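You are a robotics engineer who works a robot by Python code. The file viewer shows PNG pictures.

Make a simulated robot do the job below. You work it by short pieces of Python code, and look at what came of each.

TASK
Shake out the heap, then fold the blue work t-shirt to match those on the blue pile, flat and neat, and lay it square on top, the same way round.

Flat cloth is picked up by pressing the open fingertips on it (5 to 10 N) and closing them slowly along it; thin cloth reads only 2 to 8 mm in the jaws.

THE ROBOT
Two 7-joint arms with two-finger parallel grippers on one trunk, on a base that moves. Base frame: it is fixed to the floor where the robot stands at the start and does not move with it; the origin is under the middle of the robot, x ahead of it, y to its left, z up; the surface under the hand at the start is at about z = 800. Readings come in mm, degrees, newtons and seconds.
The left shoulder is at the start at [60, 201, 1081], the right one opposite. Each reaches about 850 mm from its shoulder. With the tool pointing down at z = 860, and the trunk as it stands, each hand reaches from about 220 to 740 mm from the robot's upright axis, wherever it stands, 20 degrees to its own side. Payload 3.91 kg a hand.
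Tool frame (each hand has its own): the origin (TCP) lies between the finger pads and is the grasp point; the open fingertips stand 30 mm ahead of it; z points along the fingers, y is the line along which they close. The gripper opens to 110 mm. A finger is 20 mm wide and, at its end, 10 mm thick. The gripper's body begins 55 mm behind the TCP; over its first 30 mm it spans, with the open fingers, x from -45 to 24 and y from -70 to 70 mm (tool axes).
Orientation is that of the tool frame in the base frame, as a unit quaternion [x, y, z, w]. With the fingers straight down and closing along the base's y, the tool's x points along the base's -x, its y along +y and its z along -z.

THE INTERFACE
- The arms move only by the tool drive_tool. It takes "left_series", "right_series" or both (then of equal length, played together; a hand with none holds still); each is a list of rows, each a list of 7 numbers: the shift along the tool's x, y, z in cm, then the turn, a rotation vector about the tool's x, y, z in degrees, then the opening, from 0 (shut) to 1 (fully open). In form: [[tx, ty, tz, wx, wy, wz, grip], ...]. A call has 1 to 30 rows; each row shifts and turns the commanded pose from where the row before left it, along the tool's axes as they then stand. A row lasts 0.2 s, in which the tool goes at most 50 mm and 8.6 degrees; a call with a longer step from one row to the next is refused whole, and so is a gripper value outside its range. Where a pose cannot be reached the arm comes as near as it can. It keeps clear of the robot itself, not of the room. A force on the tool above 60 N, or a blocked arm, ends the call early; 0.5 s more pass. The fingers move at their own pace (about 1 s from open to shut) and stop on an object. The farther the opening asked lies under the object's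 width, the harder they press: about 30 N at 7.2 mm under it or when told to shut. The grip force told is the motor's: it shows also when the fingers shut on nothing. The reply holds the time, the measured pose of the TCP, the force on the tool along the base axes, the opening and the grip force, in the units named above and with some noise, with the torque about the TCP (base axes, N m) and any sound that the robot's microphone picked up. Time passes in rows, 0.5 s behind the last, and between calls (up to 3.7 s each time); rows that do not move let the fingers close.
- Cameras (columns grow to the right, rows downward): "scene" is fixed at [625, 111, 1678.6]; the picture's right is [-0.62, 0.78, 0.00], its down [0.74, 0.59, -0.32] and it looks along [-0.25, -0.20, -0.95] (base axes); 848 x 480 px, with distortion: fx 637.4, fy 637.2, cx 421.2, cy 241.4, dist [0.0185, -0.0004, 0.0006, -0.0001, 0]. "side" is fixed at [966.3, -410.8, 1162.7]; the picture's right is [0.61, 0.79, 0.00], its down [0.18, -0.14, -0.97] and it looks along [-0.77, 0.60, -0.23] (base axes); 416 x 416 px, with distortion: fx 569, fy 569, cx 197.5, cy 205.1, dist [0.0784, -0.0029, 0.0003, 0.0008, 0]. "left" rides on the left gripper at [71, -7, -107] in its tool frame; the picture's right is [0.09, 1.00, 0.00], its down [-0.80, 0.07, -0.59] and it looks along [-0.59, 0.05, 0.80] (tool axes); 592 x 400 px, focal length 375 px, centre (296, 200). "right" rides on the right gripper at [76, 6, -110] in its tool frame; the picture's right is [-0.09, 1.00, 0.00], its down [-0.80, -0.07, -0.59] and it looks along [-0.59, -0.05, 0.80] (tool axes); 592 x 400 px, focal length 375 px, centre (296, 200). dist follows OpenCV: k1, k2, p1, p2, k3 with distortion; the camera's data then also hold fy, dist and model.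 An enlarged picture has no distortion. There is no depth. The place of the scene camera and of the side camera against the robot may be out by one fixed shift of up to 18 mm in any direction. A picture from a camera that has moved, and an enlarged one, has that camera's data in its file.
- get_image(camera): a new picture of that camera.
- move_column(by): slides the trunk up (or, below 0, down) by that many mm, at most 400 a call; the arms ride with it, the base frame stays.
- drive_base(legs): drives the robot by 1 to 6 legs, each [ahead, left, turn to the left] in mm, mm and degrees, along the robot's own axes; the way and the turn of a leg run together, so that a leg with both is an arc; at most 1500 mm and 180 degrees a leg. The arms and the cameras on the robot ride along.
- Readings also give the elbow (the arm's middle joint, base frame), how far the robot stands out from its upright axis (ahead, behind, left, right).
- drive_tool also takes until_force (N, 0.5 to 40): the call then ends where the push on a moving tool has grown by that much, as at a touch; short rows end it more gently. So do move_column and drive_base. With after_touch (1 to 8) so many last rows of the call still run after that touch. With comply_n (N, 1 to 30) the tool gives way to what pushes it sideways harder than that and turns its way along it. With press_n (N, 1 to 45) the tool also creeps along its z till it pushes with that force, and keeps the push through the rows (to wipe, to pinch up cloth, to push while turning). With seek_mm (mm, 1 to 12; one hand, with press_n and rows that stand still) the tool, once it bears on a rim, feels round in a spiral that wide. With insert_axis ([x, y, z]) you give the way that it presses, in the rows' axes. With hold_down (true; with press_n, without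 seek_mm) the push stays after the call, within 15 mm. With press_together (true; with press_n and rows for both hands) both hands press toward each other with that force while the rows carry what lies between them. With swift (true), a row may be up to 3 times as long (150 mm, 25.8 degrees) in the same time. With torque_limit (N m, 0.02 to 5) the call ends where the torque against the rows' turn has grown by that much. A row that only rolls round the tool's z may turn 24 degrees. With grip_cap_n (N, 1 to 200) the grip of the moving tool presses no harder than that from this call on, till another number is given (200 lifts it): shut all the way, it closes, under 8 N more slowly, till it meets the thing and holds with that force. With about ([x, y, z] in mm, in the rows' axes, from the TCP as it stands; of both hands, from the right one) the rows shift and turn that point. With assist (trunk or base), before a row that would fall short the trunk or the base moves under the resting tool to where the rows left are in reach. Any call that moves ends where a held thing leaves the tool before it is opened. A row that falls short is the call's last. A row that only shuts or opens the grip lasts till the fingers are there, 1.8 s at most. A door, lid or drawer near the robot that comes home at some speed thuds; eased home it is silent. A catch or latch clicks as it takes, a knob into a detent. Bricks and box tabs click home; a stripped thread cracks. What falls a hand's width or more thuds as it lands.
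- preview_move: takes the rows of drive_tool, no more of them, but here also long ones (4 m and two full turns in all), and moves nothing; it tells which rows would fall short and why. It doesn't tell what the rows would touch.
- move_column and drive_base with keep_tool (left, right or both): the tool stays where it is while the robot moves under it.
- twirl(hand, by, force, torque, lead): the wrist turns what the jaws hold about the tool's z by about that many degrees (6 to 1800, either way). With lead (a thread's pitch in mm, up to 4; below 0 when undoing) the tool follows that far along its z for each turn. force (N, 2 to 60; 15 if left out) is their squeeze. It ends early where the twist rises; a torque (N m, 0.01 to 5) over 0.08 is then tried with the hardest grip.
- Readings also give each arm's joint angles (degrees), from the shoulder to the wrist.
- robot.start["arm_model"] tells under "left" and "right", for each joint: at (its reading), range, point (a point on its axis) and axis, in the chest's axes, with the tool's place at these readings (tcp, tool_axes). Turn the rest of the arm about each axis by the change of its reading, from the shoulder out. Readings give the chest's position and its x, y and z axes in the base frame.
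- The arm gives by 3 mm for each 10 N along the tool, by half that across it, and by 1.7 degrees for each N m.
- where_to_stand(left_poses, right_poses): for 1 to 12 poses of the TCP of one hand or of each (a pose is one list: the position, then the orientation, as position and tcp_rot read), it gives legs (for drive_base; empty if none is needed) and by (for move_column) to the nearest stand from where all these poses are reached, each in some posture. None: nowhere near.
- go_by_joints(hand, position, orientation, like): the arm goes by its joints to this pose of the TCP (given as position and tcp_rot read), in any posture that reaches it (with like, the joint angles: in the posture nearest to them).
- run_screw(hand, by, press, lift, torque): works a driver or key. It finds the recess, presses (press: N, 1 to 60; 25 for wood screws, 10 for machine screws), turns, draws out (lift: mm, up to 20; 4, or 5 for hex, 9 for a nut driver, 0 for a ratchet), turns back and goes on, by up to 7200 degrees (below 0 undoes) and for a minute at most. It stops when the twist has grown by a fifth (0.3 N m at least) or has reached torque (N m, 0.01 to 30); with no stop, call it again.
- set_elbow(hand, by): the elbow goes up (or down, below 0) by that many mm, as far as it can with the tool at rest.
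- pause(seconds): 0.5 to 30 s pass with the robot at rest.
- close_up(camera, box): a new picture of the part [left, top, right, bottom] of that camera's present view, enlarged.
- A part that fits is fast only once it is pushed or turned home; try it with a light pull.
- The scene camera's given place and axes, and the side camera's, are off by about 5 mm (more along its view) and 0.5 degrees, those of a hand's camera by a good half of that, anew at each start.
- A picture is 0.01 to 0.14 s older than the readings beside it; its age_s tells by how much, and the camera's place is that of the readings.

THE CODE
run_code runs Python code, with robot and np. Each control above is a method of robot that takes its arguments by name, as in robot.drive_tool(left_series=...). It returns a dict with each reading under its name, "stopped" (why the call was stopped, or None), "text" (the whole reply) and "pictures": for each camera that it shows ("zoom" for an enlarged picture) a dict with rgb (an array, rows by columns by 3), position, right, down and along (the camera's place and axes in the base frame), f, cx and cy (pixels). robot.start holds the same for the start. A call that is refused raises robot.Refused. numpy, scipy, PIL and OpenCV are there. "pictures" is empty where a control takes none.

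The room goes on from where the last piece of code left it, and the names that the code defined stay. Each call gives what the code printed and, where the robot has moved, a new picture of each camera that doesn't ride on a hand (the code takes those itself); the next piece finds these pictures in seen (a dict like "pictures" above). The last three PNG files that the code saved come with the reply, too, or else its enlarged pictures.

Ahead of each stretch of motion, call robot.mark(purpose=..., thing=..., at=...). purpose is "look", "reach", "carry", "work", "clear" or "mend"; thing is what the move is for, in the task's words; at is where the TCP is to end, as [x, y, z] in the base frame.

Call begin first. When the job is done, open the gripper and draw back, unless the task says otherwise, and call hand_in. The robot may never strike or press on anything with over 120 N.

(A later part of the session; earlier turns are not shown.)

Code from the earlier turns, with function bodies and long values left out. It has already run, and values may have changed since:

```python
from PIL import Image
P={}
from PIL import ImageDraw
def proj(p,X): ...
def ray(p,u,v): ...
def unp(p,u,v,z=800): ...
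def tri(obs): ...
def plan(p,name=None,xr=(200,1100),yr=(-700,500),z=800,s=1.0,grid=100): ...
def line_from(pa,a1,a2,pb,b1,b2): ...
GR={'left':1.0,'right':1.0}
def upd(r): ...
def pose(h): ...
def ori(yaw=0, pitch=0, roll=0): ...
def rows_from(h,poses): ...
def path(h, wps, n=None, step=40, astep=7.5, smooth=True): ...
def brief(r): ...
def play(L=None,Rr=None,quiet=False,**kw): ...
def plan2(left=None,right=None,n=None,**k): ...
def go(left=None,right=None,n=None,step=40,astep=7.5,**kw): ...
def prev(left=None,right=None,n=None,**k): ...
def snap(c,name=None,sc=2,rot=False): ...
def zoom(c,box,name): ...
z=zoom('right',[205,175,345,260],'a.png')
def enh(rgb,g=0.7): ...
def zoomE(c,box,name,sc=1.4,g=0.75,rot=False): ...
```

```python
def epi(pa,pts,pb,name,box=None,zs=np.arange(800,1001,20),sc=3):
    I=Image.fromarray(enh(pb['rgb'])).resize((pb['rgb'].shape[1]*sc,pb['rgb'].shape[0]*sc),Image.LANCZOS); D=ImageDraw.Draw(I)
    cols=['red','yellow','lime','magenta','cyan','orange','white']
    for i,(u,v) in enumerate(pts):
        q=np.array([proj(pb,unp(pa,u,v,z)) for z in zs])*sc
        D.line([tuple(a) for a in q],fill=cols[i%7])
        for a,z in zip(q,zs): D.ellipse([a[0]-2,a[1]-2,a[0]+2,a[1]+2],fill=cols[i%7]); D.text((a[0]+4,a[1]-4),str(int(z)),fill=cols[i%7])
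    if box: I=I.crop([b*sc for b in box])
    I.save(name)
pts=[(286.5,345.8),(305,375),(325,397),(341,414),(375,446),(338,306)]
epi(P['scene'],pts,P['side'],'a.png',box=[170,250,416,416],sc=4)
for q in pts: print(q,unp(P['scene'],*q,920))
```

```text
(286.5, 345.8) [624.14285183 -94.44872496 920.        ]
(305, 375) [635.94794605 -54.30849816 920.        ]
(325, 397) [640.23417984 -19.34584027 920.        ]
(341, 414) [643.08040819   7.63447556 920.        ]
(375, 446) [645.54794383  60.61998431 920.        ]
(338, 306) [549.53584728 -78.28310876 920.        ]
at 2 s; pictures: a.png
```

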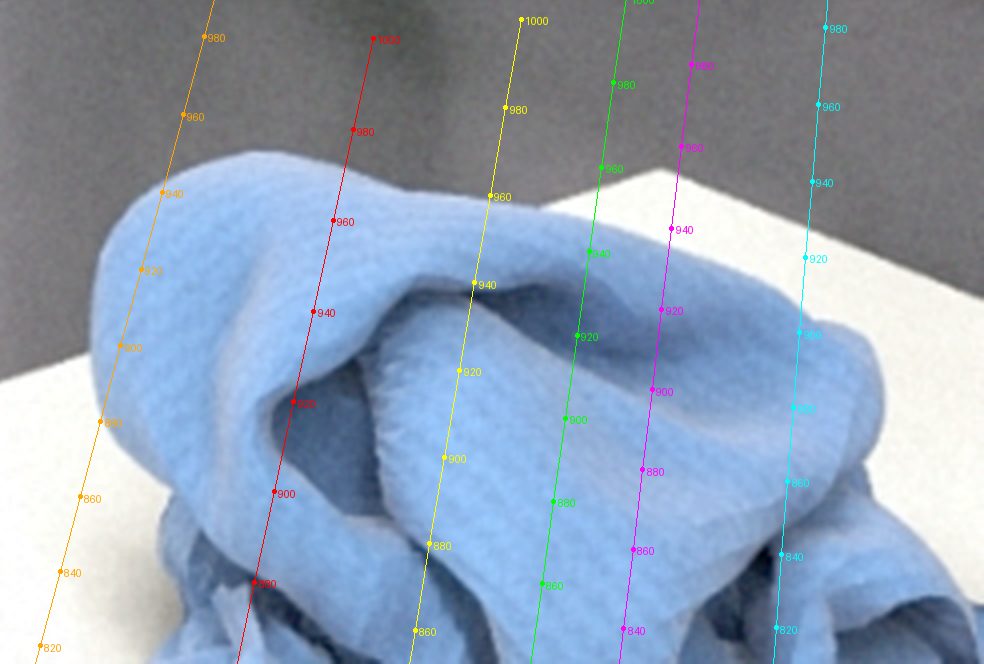

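```python
g1=ori(35,8)
w=[([562,-62,1020],g1,0.95),([572,-55,922],g1,0.95),([572,-55,1150],ori(25,30),0),([520,-50,1580],ori(15,85),0)]
prev(right=w)
```

```text
every row is in reach
at 2 s; pictures: scene, side
```

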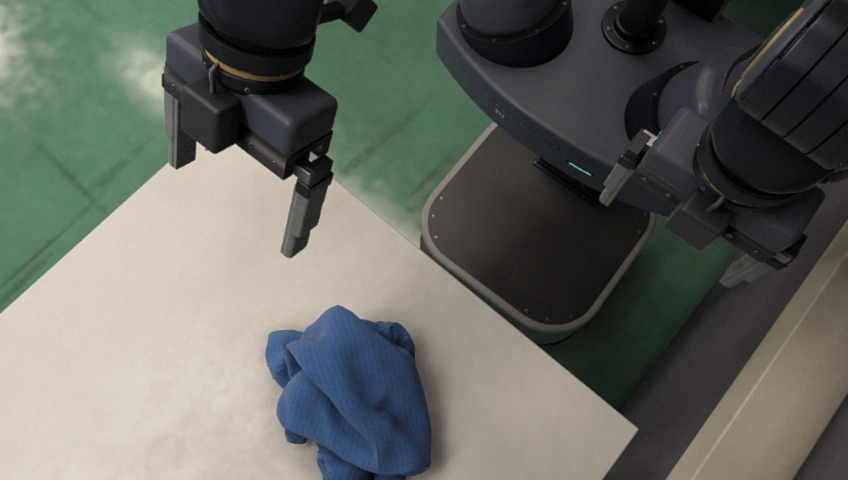

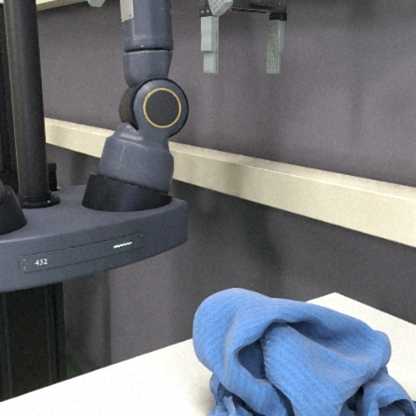

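```python
robot.mark(purpose='reach',thing='heap (blue work t-shirt)',at=[572,-55,922])
go(right=[([562,-62,1020],g1,0.95),([572,-55,922],g1,0.95)],step=35,quiet=True)
def grip(left=None,right=None,n=1,**kw):
    a={}
    for h,g in(('left',left),('right',right)):
        if g is not None:
            a[h+'_series']=[[0,0,0,0,0,0,float(x)] for x in np.linspace(GR[h],g,n+1)[1:]]; GR[h]=g
    r=upd(robot.drive_tool(**a,**kw)); brief(r); return r
grip(right=0)
snap('right','a.png',rot=True)
```

```text
t 7.9 stop=None
 left p=[ 333.2  177.5 1177.1] z=[-0. -0. -1.] y=[-0.  1. -0.] F=[0.0, 0.2, -0.4] gap=110.0 j=[71, -20, 78, 103, 0, 84, 5] el=[22.0, 206.0, 1417.0]
 right p=[572.9 -53.9 921. ] z=[ 0.11  0.08 -0.99] y=[-0.57  0.82  0.  ] F=[-0.3, -0.1, 0.2] gap=7.6 j=[-10, 54, 9, 78, -31, 51, 0] el=[328.0, -223.0, 1286.0]
at 8 s; pictures: scene, side, a.png
```

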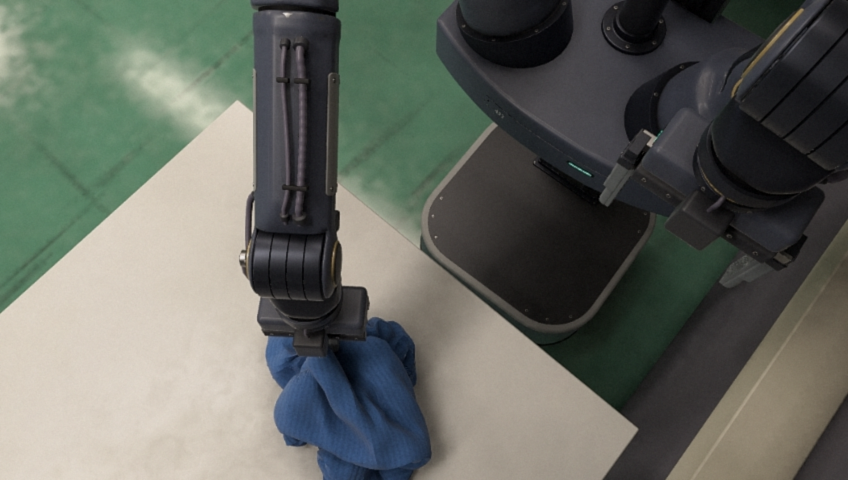

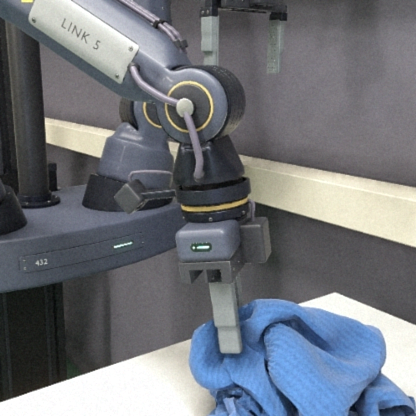

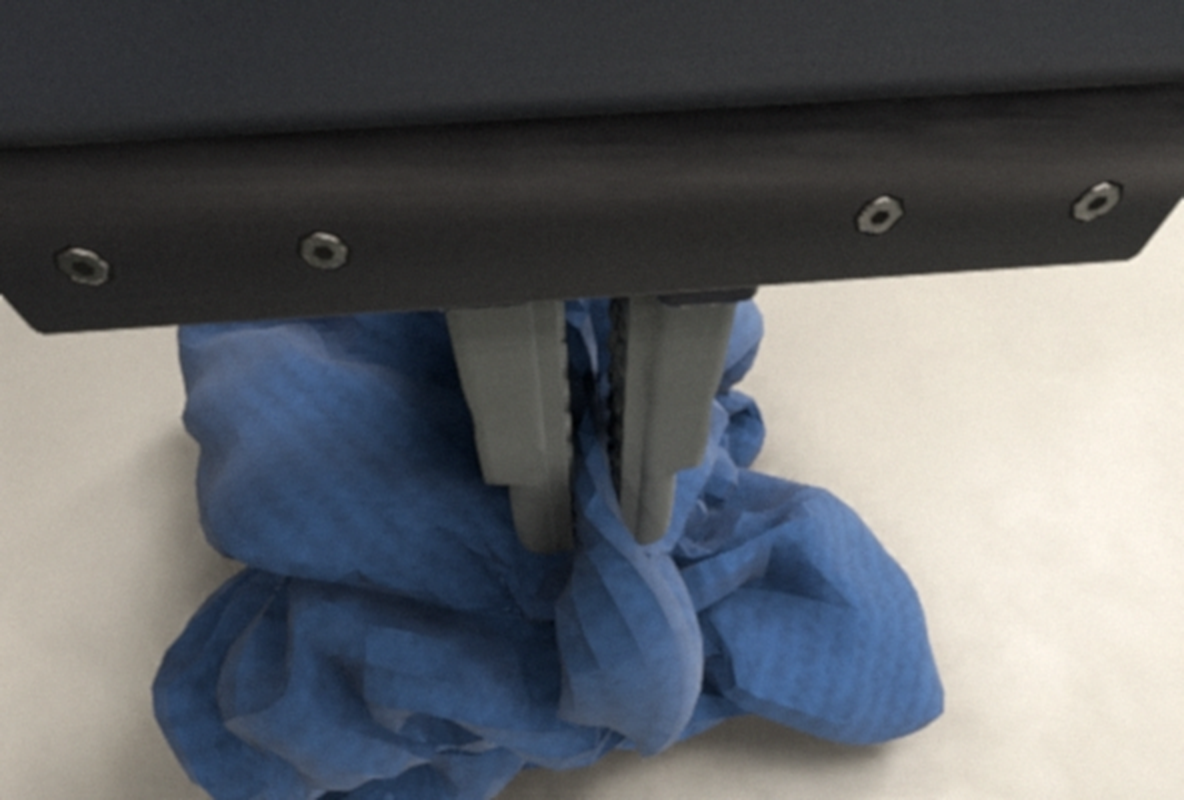

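```python
robot.mark(purpose='work',thing='heap (lift to shake it out)',at=[520,-50,1580])
go(right=[([572,-55,1150],ori(25,30),0),([520,-50,1580],ori(15,85),0)],step=40)
snap('left','a.png',rot=True)
```

```text
t 11.8 stop=None
 left p=[ 333.1  177.4 1177.1] z=[-0. -0. -1.] y=[-0.  1. -0.] F=[0.1, 0.3, -0.2] gap=110.0 j=[72, -20, 78, 103, 0, 84, 5] el=[23.0, 206.0, 1417.0]
 right p=[ 518.2  -50.1 1580.5] z=[ 0.96  0.26 -0.09] y=[-0.26  0.97  0.  ] F=[-0.4, 0.0, -1.3] gap=7.3 j=[-38, 16, 13, 50, -54, 50, 26] el=[132.0, -260.0, 1406.0]
at 12 s; pictures: scene, side, a.png
```

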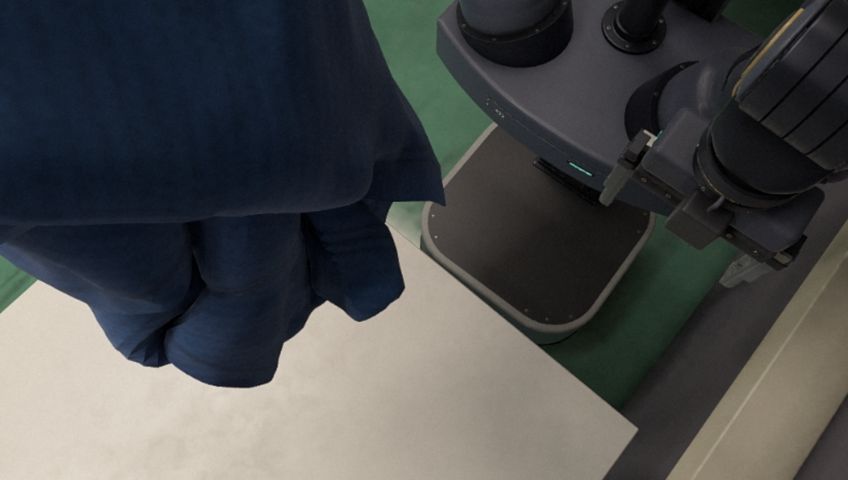

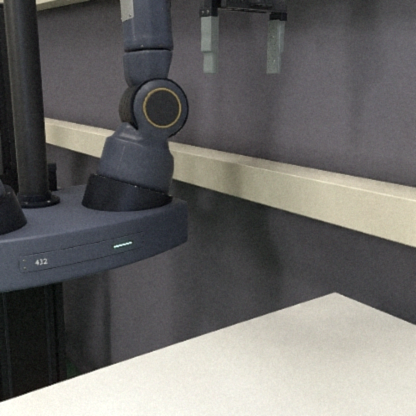

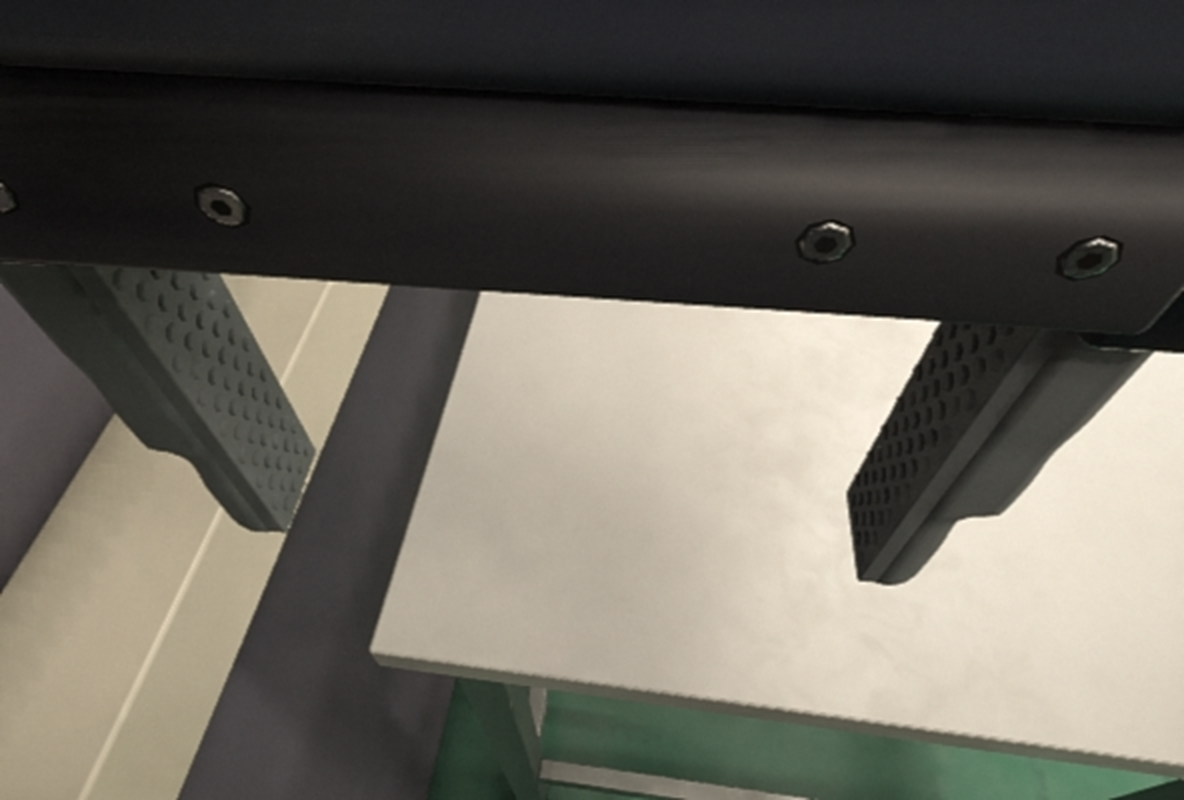

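```python
p=snap('scene'); Image.fromarray(enh(p['rgb'],0.5)).resize((1272,720),Image.LANCZOS).save('a.png')
p=snap('right'); Image.fromarray(enh(p['rgb'],0.7)).resize((1184,800),Image.LANCZOS).rotate(180).save('b.png')
for q in [(443,203),(360,320),(245,387),(150,365),(0,250),(200,218)]:
    print(q,[np.round(unp(p0:=P['scene'],*q,z)) for z in (1200,1300,1400)])
```

```text
(443, 203) [array([ 460.,    2., 1200.]), array([ 494.,   25., 1300.]), array([ 529.,   48., 1400.])]
(360, 320) [array([ 575.,   12., 1200.]), array([ 586.,   33., 1300.]), array([ 596.,   53., 1400.])]
(245, 387) [array([ 666.,  -22., 1200.]), array([ 657.,    6., 1300.]), array([ 649.,   34., 1400.])]
(150, 365) [array([ 698.,  -88., 1200.]), array([ 682.,  -46., 1300.]), array([ 667.,   -5., 1400.])]
(0, 250) [array([ 708., -245., 1200.]), array([ 691., -171., 1300.]), array([ 673.,  -96., 1400.])]
(200, 218) [array([ 592., -142., 1200.]), array([ 599.,  -89., 1300.]), array([ 606.,  -36., 1400.])]
at 14 s; pictures: a.png, b.png
```

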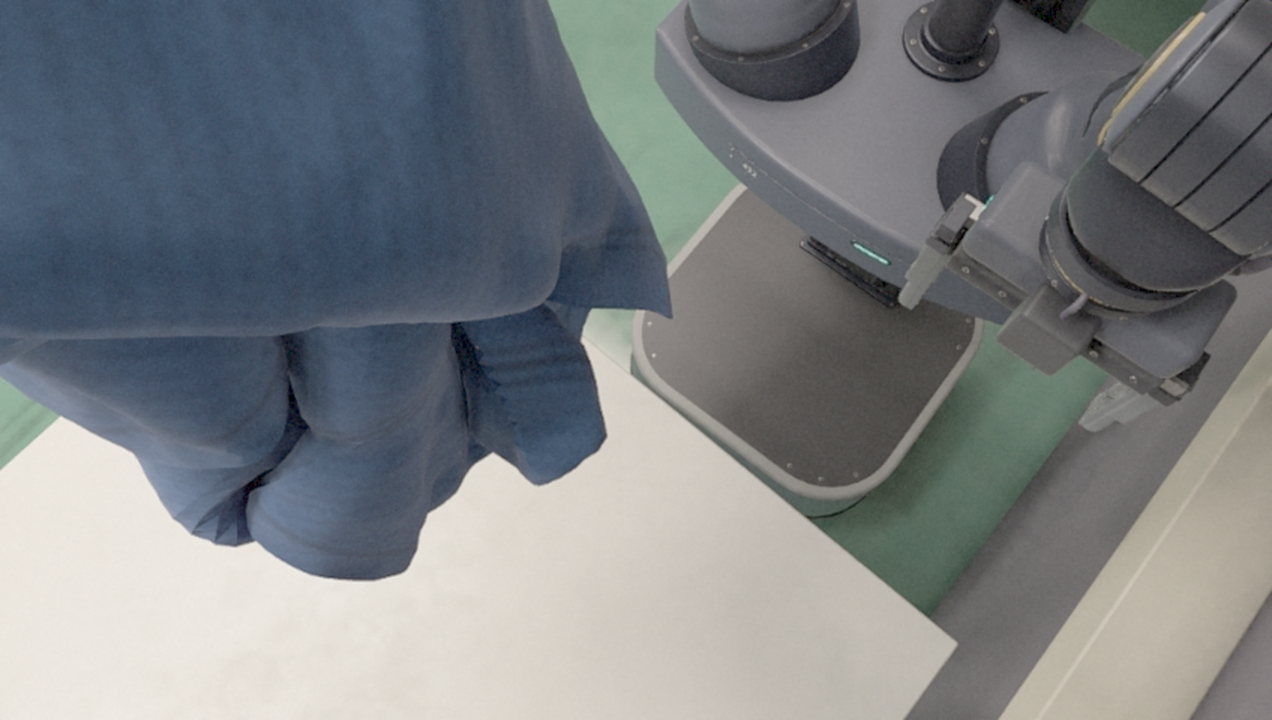

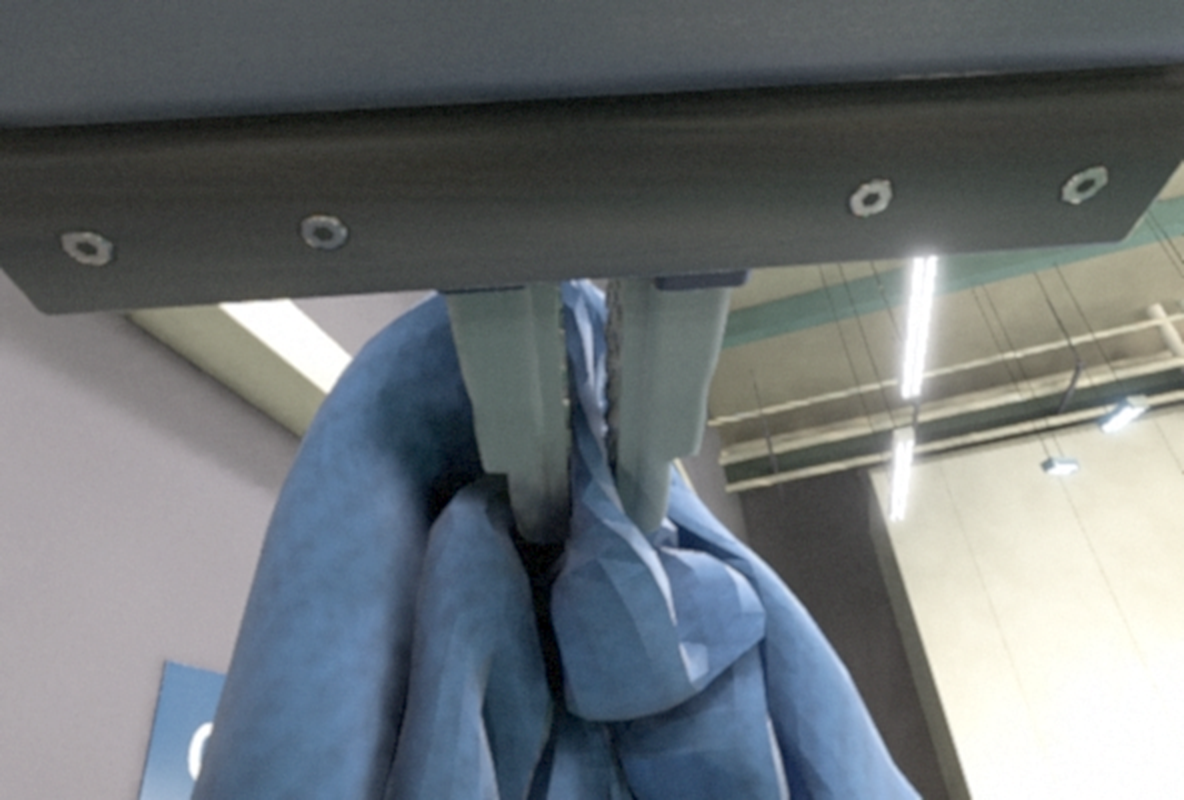

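```python
robot.mark(purpose='work',thing='heap (shake it out)',at=[500,-50,1340])
o=lambda pt:ori(15,pt)
seq=[([515,-50,1450],o(72)),([510,-50,1320],o(60)),([515,-50,1450],o(72)),([515,-50,1560],o(84)),
     ([515,-50,1430],o(70)),([510,-50,1300],o(56)),([515,-50,1430],o(70)),([515,-50,1550],o(82)),
     ([510,-50,1420],o(68)),([500,-50,1300],o(55)),([500,-50,1340],o(55)),([500,-50,1340],o(55)),([500,-50,1340],o(55))]
play(None,[(np.array(a,float),b,0) for a,b in seq],swift=True)
```

```text
t 16.8 stop=None
 left p=[ 333.1  177.3 1177.1] z=[-0. -0. -1.] y=[-0.  1. -0.] F=[-0.3, 0.3, 0.0] gap=110.0 j=[72, -20, 78, 103, 0, 84, 5] el=[23.0, 206.0, 1417.0]
 right p=[ 502.1  -50.7 1340. ] z=[ 0.8   0.21 -0.57] y=[-0.26  0.97 -0.  ] F=[-0.4, -0.1, -1.3] gap=7.0 j=[-31, 8, 10, 85, -44, 50, 33] el=[102.0, -292.0, 1404.0]
at 17 s; pictures: scene, side
```

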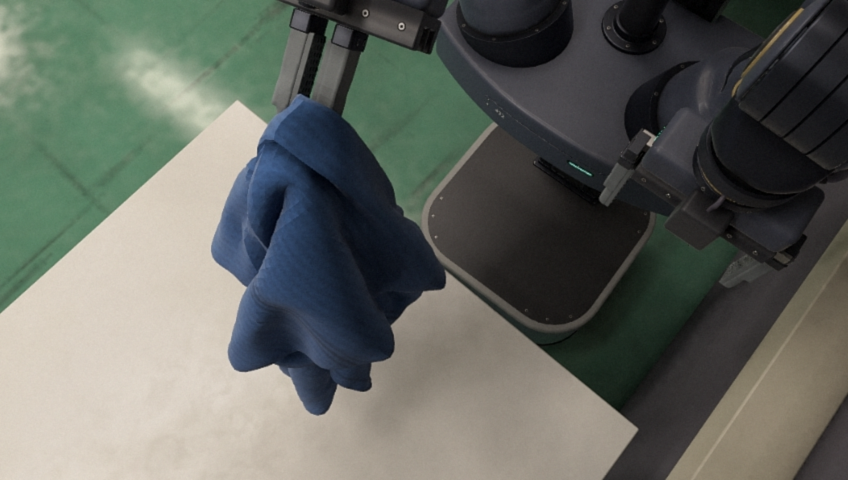

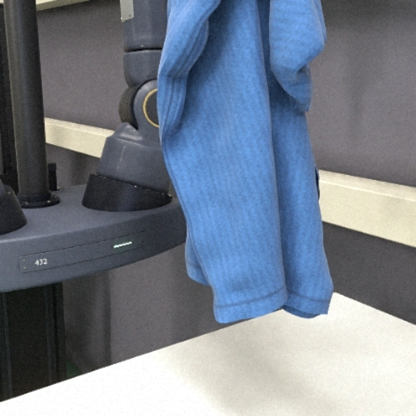

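```python
S=snap('scene'); D_=snap('side')
za=zoomE('scene',[190,230,470,420],'a.png',g=0.6)
zb=zoomE('side',[170,170,350,350],'b.png',sc=2.2,g=1)
zc=zoomE('side',[140,0,350,210],'c.png',sc=2.2,g=1)
```

```text
at 23 s; pictures: a.png, b.png, c.png
```

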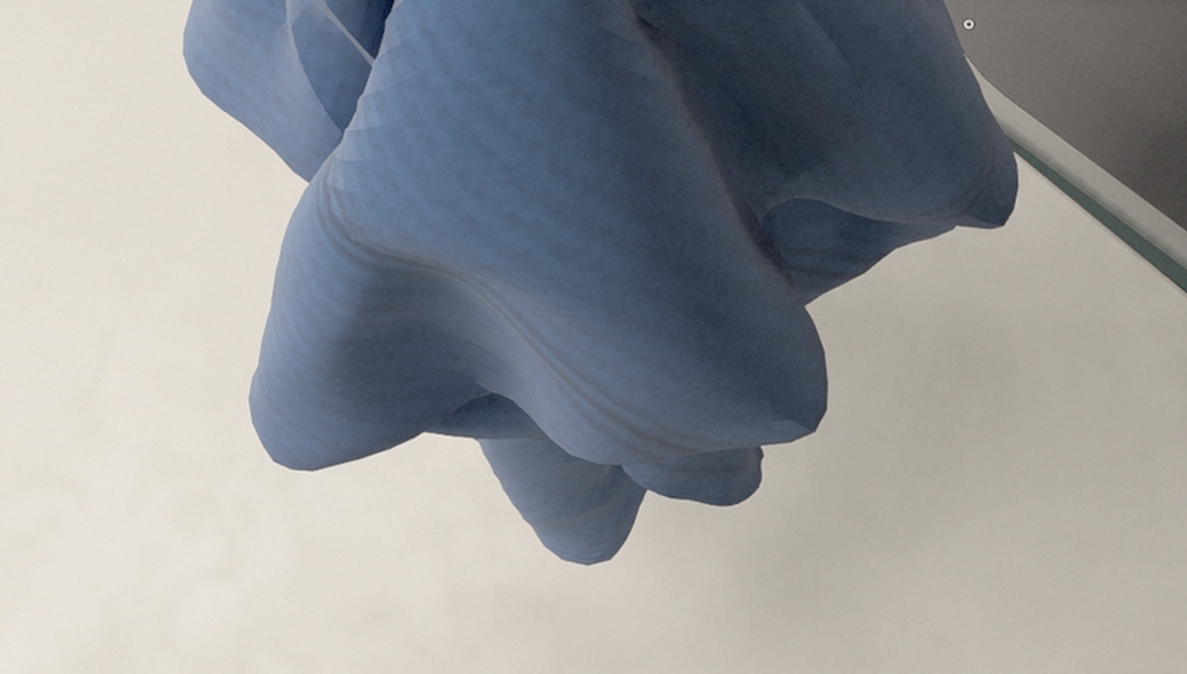

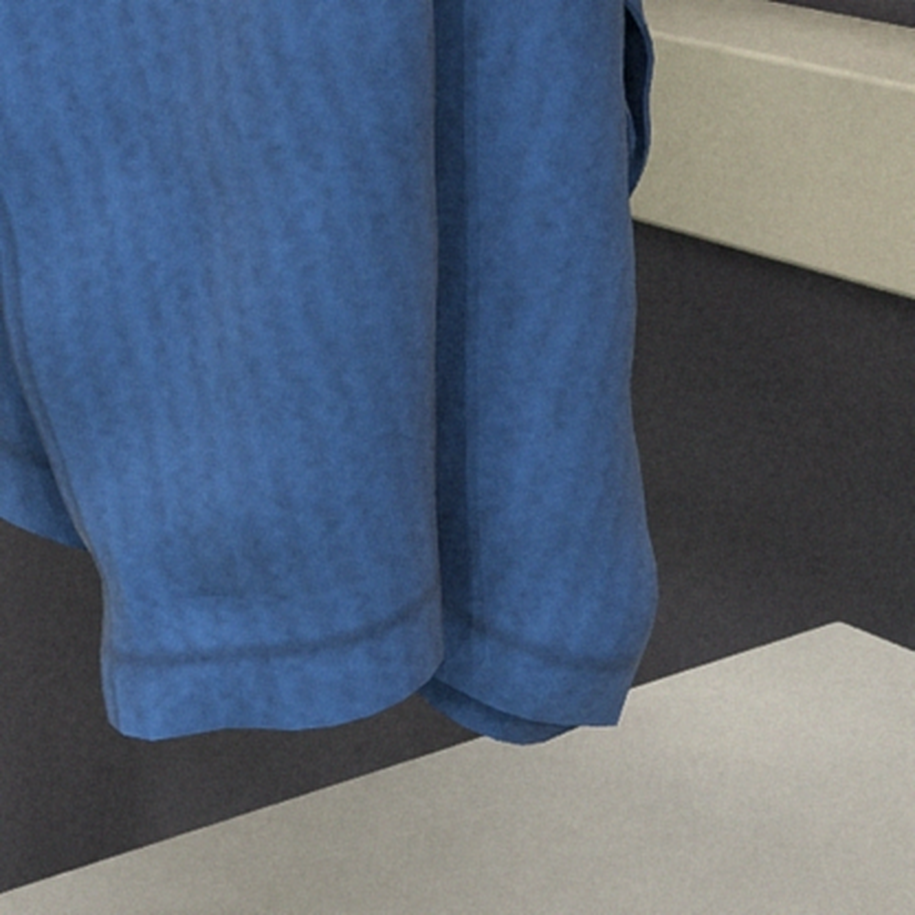

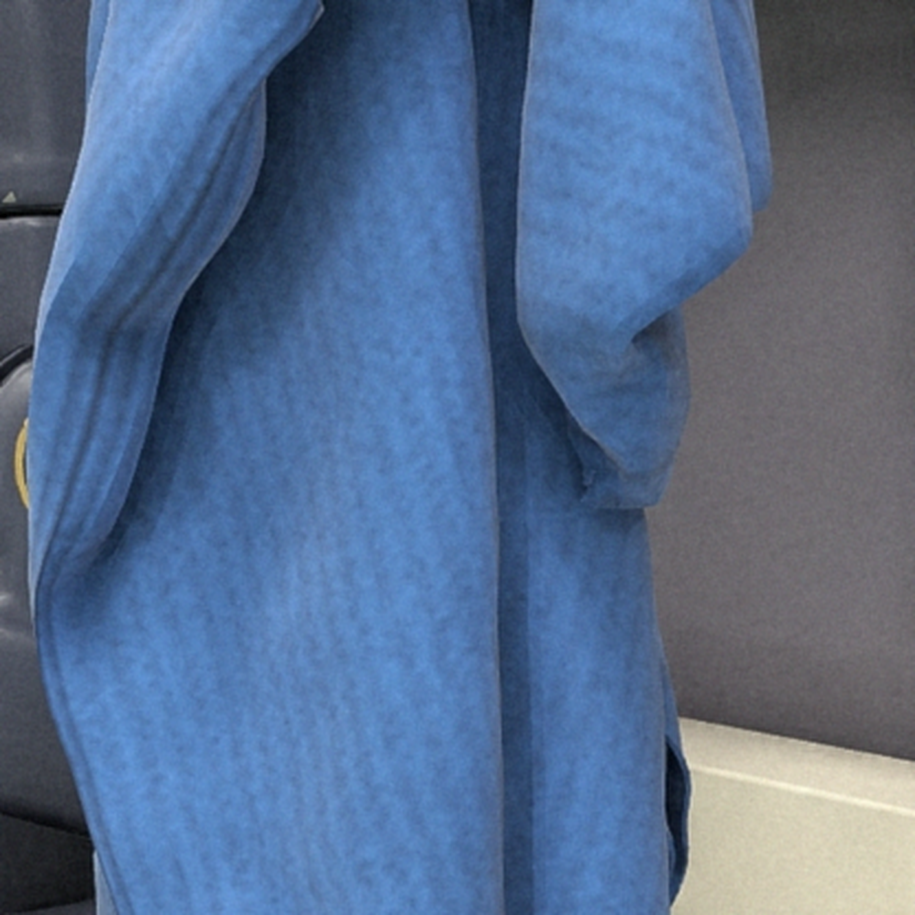

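```python
za=zoomE('scene',[195,85,465,240],'a.png',g=0.55)
zb=zoomE('scene',[205,200,405,313],'b.png',g=0.55)
epi(S,[(240,369),(318,413),(362,389),(388,356),(442,286),(215,255),(268,283)],D_,'c.png',box=[100,0,416,416],zs=np.arange(860,1301,40),sc=2)
```

```text
at 23 s; pictures: a.png, b.png, c.png
```

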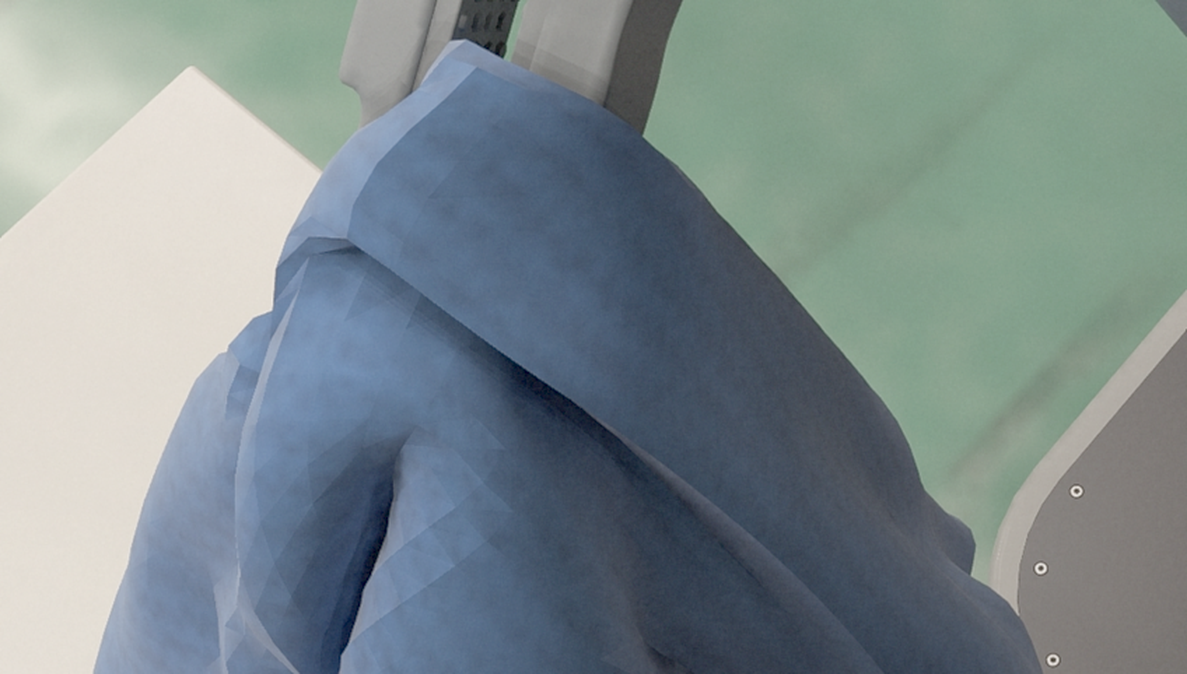

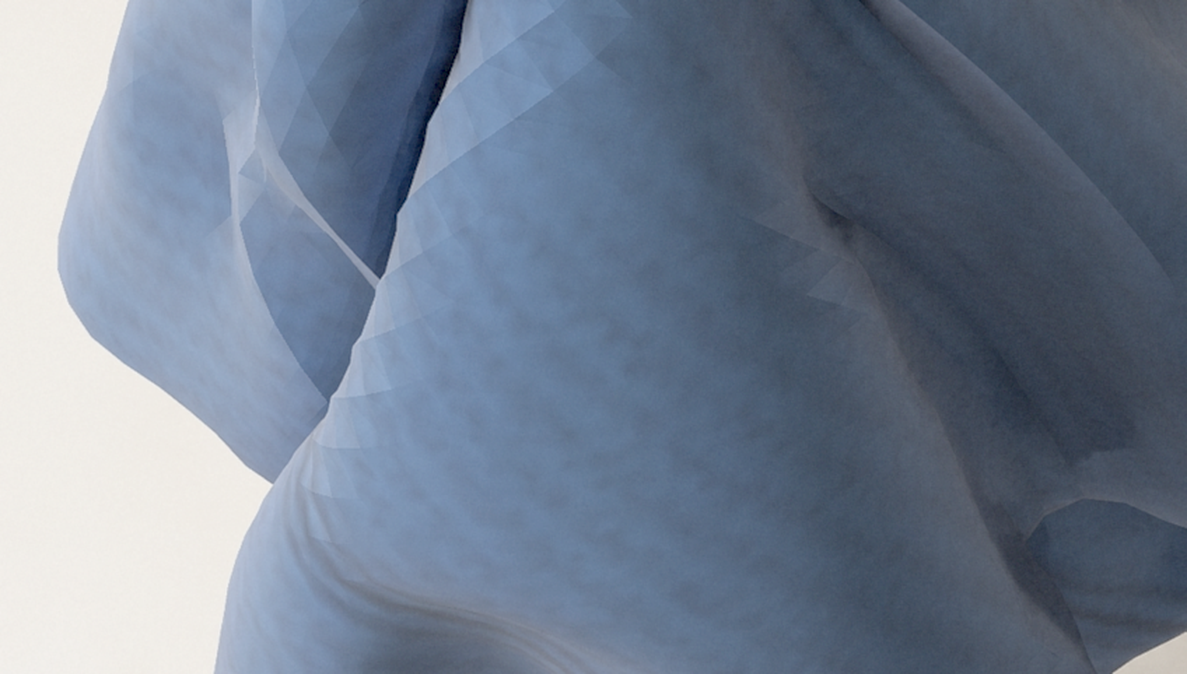

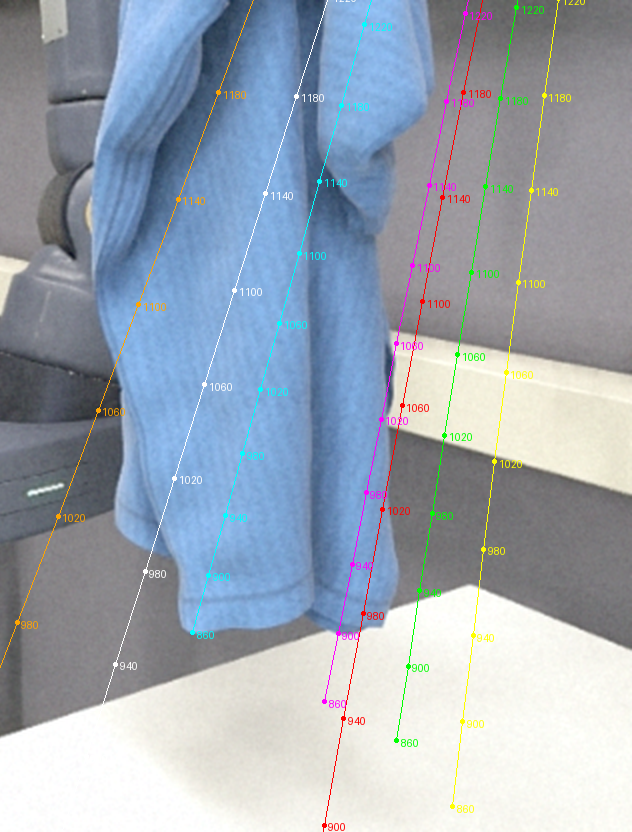

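```python
S=snap('scene'); D_=snap('side')
def show(p,name,box=None,sc=2,g=0.7,grid=20):
    I=Image.fromarray(enh(p['rgb'],g)); W,H=I.size
    if box is None: box=[0,0,W,H]
    I=I.crop(box).resize((int((box[2]-box[0])*sc),int((box[3]-box[1])*sc)),Image.LANCZOS); D=ImageDraw.Draw(I,'RGBA')
    if grid:
        for u in range(-(-box[0]//grid)*grid,box[2],grid): D.line([((u-box[0])*sc,0),((u-box[0])*sc,6)],fill='red'); D.text(((u-box[0])*sc+2,6),str(u),fill='red')
        for v in range(-(-box[1]//grid)*grid,box[3],grid): D.line([(0,(v-box[1])*sc),(6,(v-box[1])*sc)],fill='red'); D.text((8,(v-box[1])*sc-4),str(v),fill='red')
    I.save(name)
show(S,'a.png',[180,60,480,420],3,0.55)
show(D_,'b.png',[100,0,416,416],2.5,1)
```

```text
at 23 s; pictures: a.png, b.png
```

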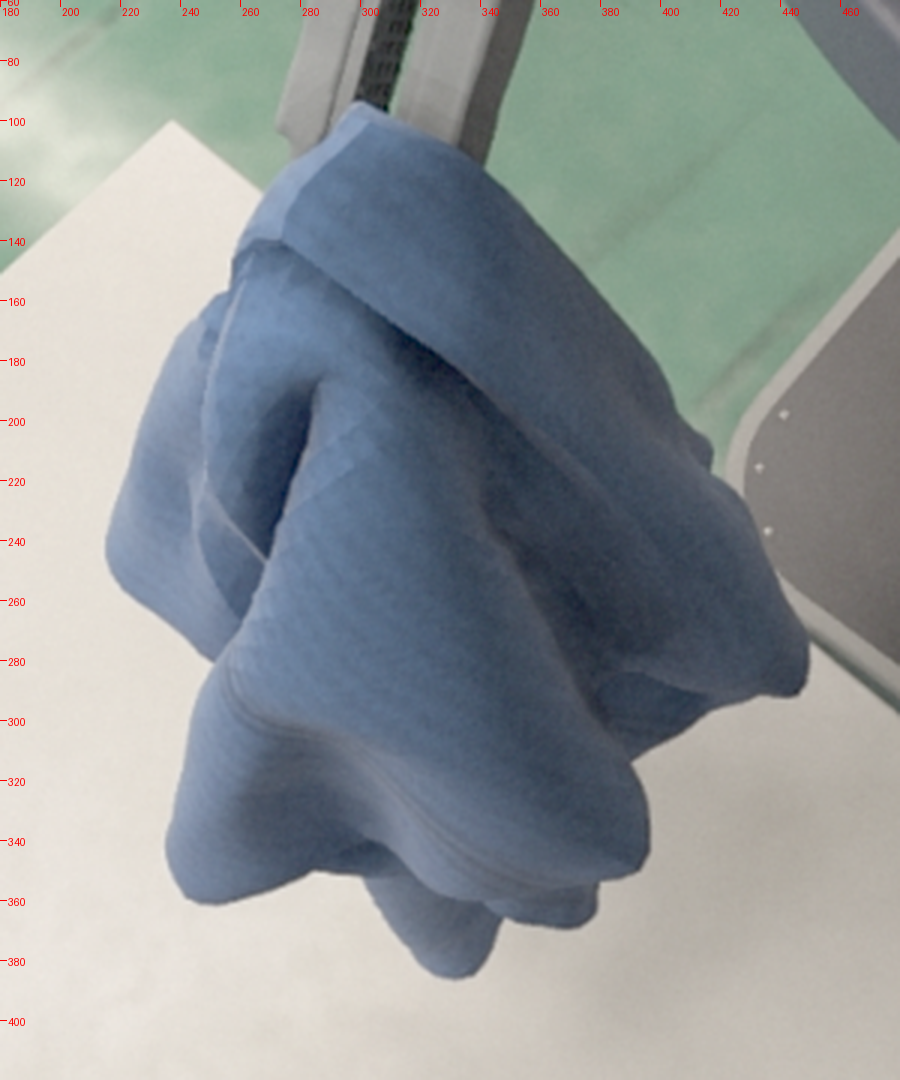

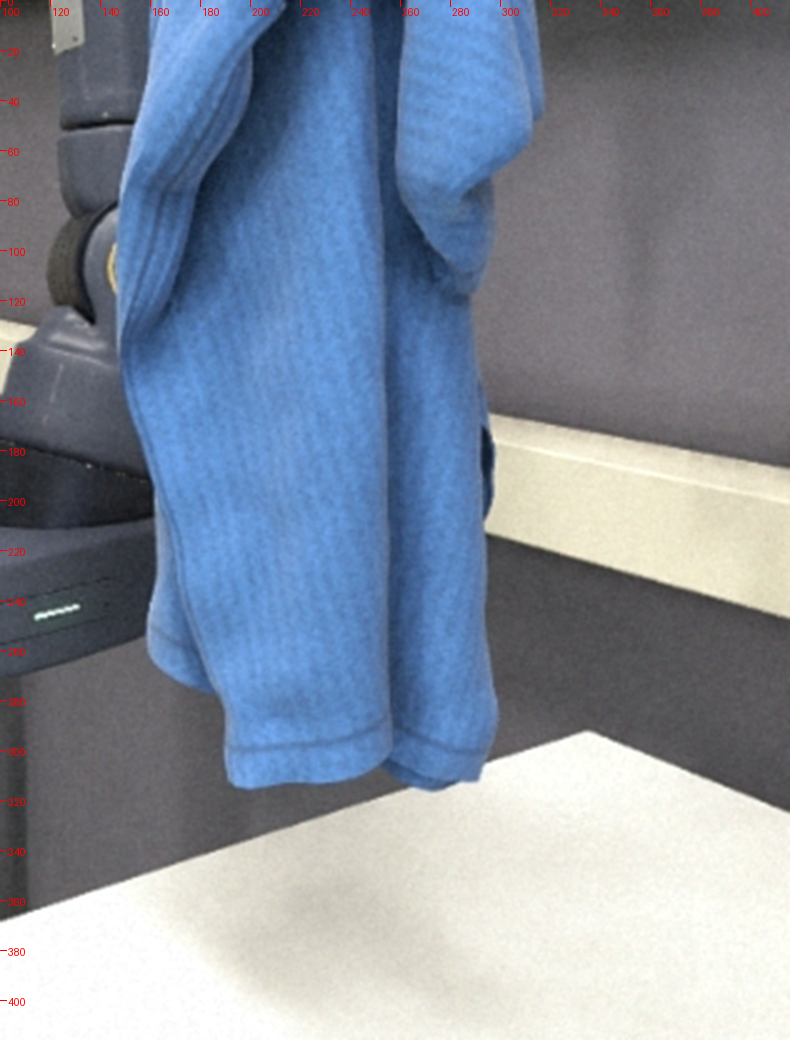

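```python
w=[([385,140,1160],ori(-42,58),1)]
r=prev(left=w)
robot.mark(purpose='reach',thing='blue work t-shirt (corner to hold)',at=[385,140,1160])
go(left=w)
p=snap('left'); Image.fromarray(enh(p['rgb'],0.7)).resize((1184,800),Image.LANCZOS).rotate(180).save('a.png'); P['l1']=p
```

```text
every row is in reach
t 25.8 stop=None
 left p=[ 383.7  140.2 1160.6] z=[ 0.63 -0.57 -0.53] y=[ 0.67  0.74 -0.  ] F=[-0.2, -0.1, 0.6] gap=110.0 j=[10, -16, 11, 130, 47, 31, -82] el=[-31.0, 299.0, 1392.0]
 right p=[ 501.7  -50.3 1340. ] z=[ 0.8   0.21 -0.57] y=[-0.26  0.97 -0.  ] F=[-0.5, -0.2, -1.4] gap=7.0 j=[-31, 8, 10, 85, -44, 50, 33] el=[102.0, -292.0, 1404.0]
at 26 s; pictures: scene, side, a.png
```

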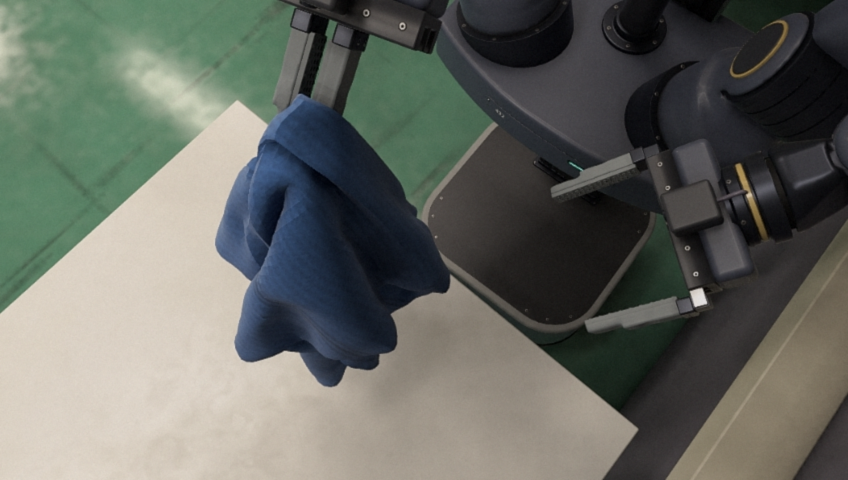

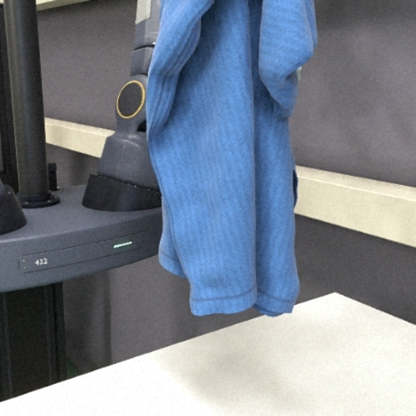

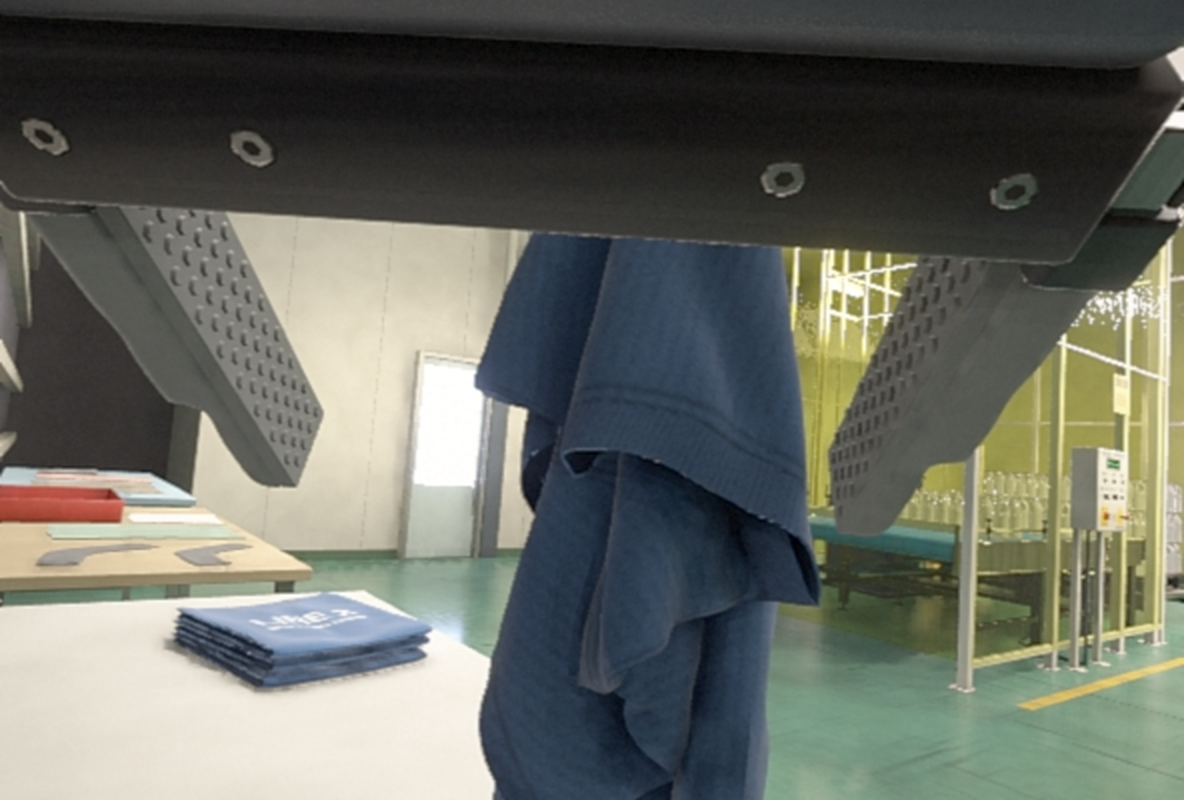

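```python
def rbox(x0,y0,x1,y1): return [592-x1/2,400-y1/2,592-x0/2,400-y0/2]
z1=zoomE('left',rbox(440,240,880,560),'a.png',sc=2,g=0.55,rot=True)
z2=zoomE('left',rbox(440,490,880,800),'b.png',sc=2,g=0.55,rot=True)
z3=zoomE('left',rbox(160,540,450,730),'c.png',sc=2,g=0.8,rot=True); P['pile2']=z3
```

```text
at 26 s; pictures: a.png, b.png, c.png
```

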